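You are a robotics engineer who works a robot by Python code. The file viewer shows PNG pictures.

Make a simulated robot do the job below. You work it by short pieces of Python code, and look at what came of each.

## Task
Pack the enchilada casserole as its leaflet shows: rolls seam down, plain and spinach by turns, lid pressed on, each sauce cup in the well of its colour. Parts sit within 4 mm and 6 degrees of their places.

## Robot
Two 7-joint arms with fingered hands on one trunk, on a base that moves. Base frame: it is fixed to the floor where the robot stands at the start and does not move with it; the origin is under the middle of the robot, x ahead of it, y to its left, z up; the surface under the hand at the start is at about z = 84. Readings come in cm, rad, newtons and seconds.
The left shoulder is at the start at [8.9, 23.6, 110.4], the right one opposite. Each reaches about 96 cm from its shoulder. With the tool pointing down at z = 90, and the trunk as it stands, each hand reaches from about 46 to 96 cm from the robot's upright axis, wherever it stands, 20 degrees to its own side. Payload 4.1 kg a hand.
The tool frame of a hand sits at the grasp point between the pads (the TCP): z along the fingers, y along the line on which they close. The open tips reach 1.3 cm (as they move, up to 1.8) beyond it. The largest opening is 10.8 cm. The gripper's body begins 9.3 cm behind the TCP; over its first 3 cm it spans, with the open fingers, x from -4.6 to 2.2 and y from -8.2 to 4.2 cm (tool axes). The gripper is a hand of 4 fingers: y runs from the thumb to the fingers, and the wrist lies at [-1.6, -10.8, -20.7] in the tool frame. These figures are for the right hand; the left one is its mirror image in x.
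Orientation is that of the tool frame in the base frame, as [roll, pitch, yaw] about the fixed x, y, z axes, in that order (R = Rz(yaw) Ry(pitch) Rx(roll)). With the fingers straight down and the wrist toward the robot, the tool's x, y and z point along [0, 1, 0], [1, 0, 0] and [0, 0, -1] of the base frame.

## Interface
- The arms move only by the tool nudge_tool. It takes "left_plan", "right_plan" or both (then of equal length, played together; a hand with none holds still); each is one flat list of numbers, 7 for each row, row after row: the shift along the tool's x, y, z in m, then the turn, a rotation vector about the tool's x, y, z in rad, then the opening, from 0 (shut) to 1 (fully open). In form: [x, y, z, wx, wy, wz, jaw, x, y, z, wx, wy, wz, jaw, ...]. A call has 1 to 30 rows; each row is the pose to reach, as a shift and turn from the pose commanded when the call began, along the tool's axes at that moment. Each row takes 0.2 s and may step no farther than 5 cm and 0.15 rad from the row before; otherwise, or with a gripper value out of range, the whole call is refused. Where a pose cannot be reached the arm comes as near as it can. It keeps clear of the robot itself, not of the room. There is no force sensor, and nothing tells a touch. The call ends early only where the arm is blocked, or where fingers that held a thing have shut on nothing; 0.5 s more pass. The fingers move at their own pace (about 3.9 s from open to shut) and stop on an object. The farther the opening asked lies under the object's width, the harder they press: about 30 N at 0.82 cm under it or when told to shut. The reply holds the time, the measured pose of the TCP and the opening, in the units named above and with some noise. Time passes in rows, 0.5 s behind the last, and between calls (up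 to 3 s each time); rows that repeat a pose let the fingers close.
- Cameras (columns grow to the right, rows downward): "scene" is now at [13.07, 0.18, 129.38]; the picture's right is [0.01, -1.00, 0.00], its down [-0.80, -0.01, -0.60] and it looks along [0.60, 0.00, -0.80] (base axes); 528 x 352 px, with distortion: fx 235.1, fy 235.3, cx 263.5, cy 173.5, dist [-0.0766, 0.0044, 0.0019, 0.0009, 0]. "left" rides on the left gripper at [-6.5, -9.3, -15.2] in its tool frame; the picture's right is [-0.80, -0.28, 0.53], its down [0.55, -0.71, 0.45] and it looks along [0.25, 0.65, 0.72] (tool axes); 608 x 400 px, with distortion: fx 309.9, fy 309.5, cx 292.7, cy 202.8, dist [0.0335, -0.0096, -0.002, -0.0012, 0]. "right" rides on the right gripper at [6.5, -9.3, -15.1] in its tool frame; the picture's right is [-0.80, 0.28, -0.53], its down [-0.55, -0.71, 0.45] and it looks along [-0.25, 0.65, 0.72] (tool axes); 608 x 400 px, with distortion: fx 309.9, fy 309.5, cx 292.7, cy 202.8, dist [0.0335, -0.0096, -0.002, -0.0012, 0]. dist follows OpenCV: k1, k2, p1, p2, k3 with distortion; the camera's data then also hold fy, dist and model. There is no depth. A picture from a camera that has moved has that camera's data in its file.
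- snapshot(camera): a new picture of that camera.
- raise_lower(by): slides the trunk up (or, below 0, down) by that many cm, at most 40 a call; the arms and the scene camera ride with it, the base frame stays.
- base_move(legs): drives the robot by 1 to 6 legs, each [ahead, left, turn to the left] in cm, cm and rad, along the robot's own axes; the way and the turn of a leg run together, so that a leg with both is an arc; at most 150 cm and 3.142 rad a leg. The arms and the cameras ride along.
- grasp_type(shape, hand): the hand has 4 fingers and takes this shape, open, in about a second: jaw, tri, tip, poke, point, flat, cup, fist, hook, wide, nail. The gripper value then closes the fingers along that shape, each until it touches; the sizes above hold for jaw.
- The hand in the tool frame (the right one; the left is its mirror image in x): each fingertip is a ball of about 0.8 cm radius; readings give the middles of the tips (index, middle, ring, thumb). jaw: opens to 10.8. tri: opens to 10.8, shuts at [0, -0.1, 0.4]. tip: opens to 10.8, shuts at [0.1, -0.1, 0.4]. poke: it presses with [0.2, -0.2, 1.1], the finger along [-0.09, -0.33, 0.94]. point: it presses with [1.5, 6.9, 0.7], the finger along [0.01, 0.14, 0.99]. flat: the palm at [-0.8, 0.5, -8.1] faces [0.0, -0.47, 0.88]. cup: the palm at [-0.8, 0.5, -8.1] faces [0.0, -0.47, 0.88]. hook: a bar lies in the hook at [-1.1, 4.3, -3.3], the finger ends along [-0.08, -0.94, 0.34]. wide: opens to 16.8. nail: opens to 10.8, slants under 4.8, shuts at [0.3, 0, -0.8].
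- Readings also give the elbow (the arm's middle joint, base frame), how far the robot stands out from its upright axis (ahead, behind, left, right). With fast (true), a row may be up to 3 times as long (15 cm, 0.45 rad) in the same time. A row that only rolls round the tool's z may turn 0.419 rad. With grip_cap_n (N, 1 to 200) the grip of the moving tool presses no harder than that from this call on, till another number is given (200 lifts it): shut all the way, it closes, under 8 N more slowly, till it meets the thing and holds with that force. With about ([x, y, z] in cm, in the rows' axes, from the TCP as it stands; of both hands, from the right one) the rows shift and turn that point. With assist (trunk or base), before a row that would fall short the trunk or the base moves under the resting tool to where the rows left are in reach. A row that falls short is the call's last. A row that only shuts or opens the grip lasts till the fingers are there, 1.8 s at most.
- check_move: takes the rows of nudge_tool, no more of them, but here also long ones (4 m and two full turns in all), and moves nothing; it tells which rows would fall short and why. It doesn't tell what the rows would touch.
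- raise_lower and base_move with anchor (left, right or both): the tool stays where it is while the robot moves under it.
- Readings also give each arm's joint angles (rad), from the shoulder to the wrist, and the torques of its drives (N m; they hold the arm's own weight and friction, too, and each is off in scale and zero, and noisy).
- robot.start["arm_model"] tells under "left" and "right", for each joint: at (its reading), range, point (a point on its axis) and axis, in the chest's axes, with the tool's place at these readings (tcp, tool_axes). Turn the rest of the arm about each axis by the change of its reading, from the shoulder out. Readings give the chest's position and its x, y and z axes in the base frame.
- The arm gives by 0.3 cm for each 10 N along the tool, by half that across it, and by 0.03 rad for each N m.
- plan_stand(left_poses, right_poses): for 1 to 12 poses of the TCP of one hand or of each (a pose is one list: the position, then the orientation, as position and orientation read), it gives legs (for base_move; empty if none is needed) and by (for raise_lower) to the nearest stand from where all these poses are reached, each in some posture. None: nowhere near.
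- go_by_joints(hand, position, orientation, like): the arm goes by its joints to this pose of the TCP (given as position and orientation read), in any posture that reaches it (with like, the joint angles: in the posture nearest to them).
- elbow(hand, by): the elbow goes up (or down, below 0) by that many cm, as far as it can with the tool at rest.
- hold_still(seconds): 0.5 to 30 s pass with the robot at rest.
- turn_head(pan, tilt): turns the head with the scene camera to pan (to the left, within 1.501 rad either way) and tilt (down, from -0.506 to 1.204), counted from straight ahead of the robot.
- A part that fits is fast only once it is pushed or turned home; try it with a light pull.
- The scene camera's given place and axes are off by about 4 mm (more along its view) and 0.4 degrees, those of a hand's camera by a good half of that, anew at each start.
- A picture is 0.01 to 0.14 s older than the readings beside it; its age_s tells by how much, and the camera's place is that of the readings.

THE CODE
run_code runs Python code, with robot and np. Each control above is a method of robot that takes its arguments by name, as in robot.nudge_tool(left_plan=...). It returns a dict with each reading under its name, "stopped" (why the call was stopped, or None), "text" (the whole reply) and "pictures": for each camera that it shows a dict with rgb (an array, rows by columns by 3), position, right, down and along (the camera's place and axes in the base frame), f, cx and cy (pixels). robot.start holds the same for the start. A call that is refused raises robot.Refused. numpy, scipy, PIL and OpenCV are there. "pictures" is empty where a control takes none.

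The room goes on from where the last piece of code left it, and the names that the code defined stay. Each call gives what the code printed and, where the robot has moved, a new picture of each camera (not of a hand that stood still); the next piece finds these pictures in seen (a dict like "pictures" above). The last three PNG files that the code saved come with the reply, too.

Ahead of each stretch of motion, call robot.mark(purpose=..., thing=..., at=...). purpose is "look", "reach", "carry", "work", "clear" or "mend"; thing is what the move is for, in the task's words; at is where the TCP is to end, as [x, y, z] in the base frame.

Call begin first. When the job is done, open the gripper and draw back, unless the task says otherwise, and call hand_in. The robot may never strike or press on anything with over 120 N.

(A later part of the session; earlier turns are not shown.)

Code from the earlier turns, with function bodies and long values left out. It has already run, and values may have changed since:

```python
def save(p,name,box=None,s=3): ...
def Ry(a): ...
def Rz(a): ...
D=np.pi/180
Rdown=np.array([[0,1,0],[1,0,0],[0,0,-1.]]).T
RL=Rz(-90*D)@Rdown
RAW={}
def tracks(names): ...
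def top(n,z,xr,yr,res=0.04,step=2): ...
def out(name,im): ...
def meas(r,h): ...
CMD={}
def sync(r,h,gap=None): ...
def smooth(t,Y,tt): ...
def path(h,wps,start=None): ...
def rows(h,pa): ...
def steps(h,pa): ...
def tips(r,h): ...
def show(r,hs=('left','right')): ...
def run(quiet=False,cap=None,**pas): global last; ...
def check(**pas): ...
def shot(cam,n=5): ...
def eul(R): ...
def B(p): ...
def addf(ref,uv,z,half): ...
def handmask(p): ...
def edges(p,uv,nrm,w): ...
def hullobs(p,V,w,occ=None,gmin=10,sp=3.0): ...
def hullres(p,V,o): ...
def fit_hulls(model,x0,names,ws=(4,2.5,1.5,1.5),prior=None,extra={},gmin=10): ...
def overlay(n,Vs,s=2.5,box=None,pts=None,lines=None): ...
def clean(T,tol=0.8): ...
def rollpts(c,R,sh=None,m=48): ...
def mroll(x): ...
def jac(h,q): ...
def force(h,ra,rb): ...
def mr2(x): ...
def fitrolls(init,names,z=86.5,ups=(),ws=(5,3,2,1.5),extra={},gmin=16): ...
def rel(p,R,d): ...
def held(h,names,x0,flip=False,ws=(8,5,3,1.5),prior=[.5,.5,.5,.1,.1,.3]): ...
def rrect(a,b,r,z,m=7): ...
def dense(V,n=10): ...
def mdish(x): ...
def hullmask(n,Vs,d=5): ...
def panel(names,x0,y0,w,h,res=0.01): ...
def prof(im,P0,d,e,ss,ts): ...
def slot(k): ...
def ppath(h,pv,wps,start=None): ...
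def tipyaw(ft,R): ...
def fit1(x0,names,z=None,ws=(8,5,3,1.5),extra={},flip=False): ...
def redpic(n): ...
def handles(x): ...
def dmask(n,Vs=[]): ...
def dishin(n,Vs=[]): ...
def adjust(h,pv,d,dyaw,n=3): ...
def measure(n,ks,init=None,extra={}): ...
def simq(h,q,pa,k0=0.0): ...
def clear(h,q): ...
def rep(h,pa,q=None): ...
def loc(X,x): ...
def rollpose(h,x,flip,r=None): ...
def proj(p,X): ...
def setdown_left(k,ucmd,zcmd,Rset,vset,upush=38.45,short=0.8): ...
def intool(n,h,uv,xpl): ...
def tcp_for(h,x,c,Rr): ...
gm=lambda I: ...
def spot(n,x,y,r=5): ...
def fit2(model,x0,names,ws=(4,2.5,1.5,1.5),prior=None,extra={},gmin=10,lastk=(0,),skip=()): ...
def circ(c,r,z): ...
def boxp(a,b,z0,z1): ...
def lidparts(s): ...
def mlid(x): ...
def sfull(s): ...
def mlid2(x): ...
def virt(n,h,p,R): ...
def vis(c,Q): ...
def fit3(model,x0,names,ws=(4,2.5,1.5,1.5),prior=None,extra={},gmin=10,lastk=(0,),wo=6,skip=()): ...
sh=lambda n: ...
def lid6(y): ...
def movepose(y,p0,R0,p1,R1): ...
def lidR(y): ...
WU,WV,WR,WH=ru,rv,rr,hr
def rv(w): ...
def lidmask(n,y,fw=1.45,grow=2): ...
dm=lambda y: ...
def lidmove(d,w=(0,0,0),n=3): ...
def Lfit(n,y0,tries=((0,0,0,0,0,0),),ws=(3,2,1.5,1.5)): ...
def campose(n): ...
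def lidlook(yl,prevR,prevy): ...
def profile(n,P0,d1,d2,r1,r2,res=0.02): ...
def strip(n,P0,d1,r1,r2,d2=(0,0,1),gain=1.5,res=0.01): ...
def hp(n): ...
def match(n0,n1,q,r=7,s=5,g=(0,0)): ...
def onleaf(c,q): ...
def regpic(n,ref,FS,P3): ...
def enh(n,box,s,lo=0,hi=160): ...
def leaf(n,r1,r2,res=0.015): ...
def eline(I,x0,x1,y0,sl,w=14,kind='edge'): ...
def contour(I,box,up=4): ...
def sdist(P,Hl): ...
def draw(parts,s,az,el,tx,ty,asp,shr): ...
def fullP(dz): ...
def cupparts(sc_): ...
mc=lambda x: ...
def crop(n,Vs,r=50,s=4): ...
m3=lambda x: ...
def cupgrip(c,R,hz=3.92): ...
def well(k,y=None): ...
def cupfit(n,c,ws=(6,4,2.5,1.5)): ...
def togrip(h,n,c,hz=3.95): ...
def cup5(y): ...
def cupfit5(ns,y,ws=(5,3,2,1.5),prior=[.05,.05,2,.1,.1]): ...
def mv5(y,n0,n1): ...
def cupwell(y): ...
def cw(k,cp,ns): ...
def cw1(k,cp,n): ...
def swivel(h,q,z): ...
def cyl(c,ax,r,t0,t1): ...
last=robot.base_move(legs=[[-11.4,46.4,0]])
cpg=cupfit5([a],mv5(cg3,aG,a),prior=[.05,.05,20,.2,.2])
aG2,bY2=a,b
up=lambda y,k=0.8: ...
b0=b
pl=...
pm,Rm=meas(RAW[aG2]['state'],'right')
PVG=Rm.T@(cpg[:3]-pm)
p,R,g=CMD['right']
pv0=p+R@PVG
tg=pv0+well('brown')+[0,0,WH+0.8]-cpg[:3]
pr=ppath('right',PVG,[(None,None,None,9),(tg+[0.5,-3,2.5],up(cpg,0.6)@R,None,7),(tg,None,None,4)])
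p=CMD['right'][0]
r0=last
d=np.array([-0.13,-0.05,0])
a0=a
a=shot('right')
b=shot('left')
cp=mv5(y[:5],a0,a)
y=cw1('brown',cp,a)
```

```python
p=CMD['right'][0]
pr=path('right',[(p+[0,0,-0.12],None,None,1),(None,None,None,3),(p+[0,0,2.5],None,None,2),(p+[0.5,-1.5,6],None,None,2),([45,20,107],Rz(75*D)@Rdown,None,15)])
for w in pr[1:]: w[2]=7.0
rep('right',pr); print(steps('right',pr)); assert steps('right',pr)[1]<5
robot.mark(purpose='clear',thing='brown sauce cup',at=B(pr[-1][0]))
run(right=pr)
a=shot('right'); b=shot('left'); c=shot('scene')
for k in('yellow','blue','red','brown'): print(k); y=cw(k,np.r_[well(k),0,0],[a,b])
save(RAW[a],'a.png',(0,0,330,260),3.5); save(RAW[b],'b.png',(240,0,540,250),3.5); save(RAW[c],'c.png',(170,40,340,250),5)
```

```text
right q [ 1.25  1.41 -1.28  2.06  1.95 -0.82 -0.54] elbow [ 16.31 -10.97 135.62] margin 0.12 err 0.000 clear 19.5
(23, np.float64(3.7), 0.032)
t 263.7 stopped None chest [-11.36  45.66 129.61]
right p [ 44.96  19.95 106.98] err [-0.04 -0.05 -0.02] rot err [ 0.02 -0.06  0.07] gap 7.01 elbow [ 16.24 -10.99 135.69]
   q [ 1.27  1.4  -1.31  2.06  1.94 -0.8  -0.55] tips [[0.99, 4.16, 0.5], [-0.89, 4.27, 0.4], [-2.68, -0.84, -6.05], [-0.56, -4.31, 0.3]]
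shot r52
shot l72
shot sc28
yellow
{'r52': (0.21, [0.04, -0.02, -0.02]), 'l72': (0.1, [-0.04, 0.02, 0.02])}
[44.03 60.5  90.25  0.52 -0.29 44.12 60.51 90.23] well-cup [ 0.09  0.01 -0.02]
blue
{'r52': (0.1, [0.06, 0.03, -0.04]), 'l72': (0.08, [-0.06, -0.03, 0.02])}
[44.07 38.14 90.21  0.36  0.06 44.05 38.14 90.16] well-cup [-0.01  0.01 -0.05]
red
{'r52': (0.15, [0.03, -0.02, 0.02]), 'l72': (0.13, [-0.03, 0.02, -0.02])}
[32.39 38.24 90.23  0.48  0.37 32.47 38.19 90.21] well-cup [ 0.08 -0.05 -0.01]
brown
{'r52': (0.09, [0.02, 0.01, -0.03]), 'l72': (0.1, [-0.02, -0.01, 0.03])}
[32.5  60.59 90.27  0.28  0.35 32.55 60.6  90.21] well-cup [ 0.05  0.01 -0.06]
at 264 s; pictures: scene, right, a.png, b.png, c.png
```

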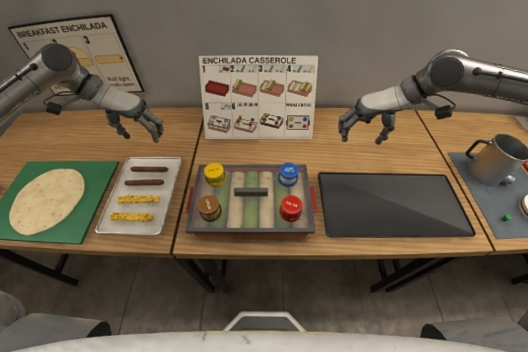

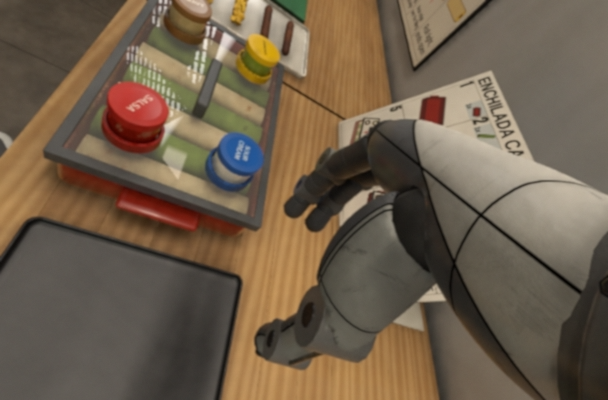

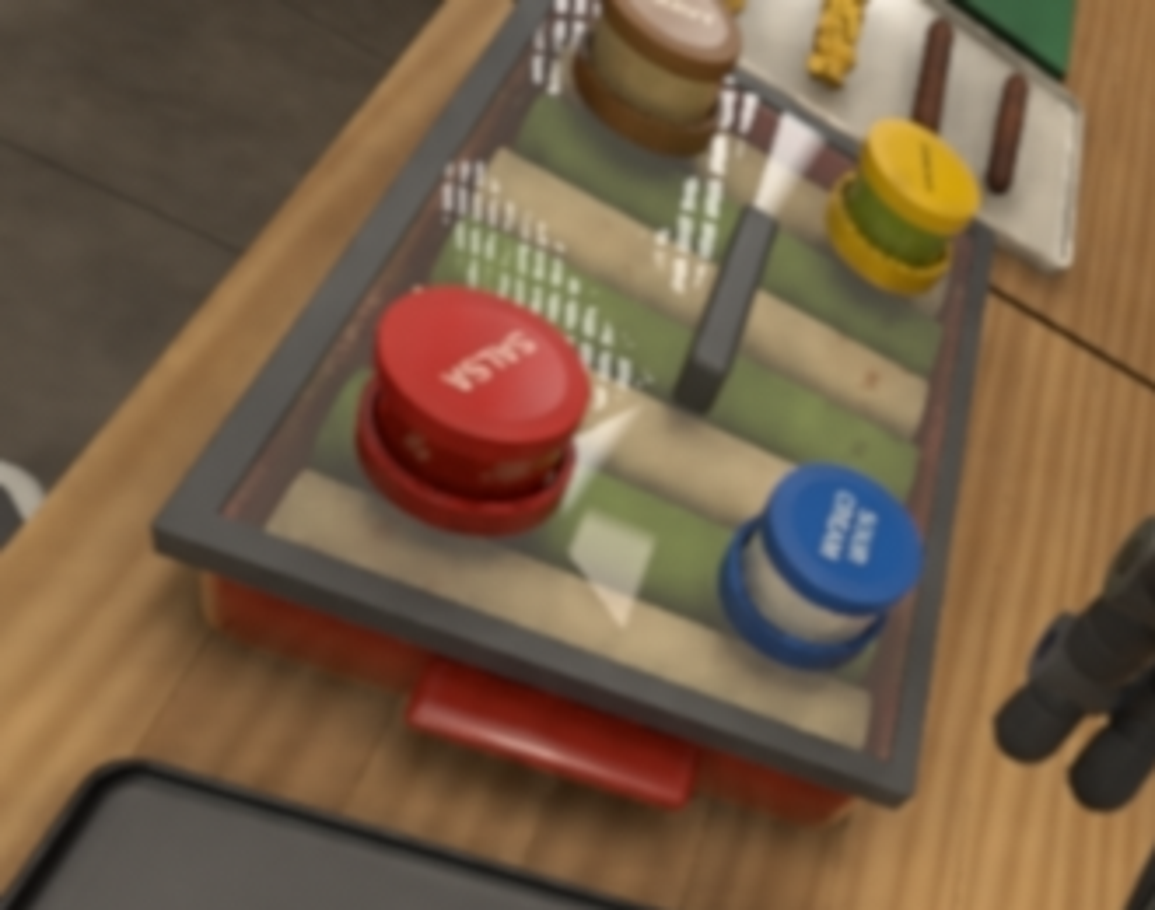

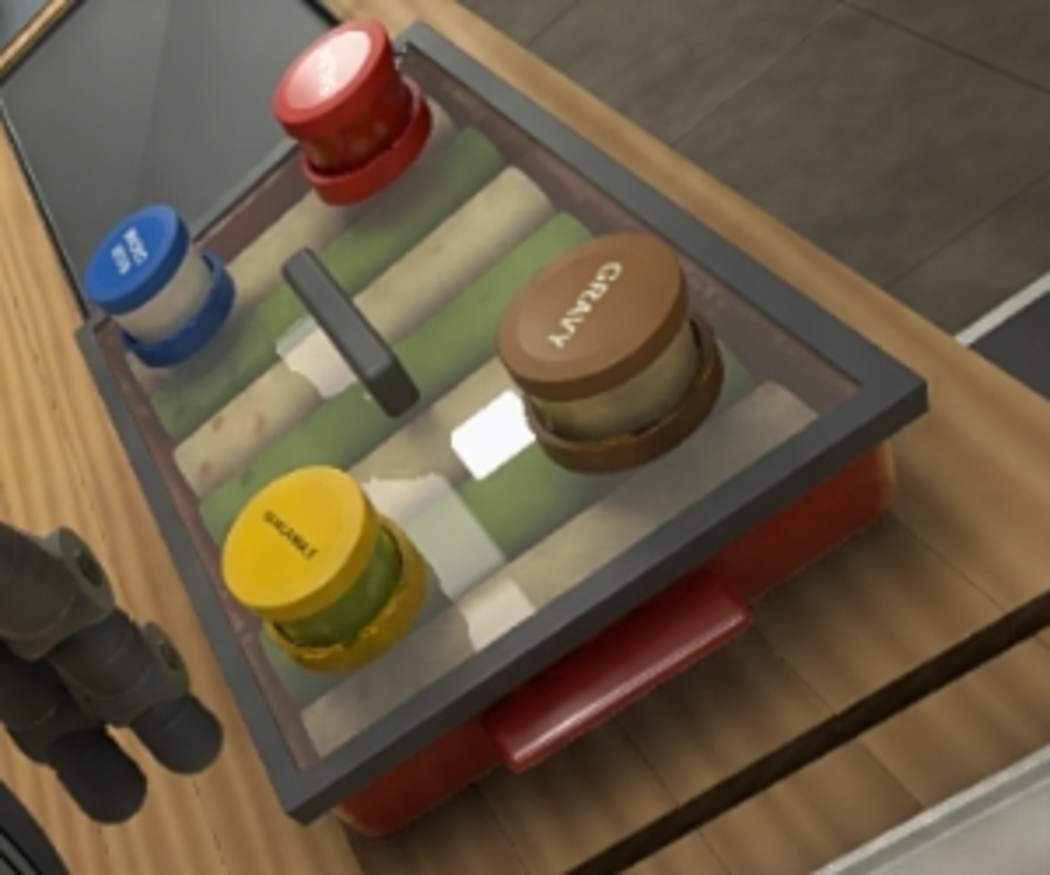

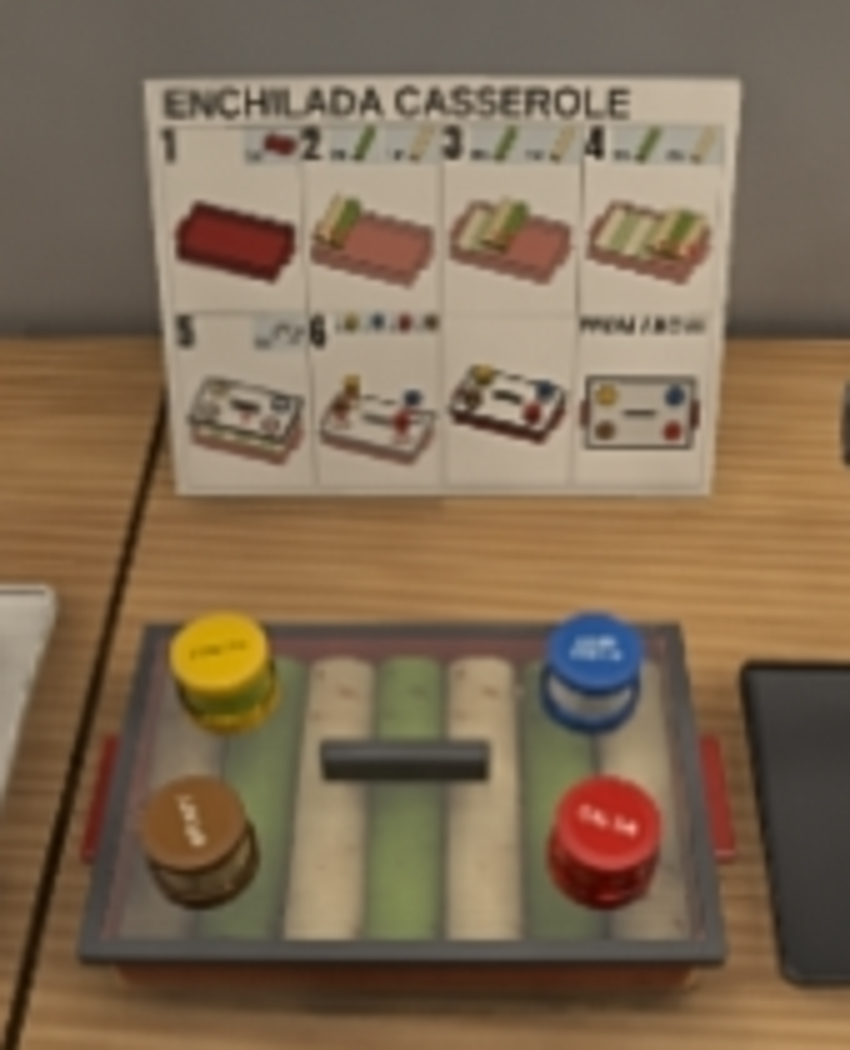

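Request:
hand_in()

```text
Handed in.
```

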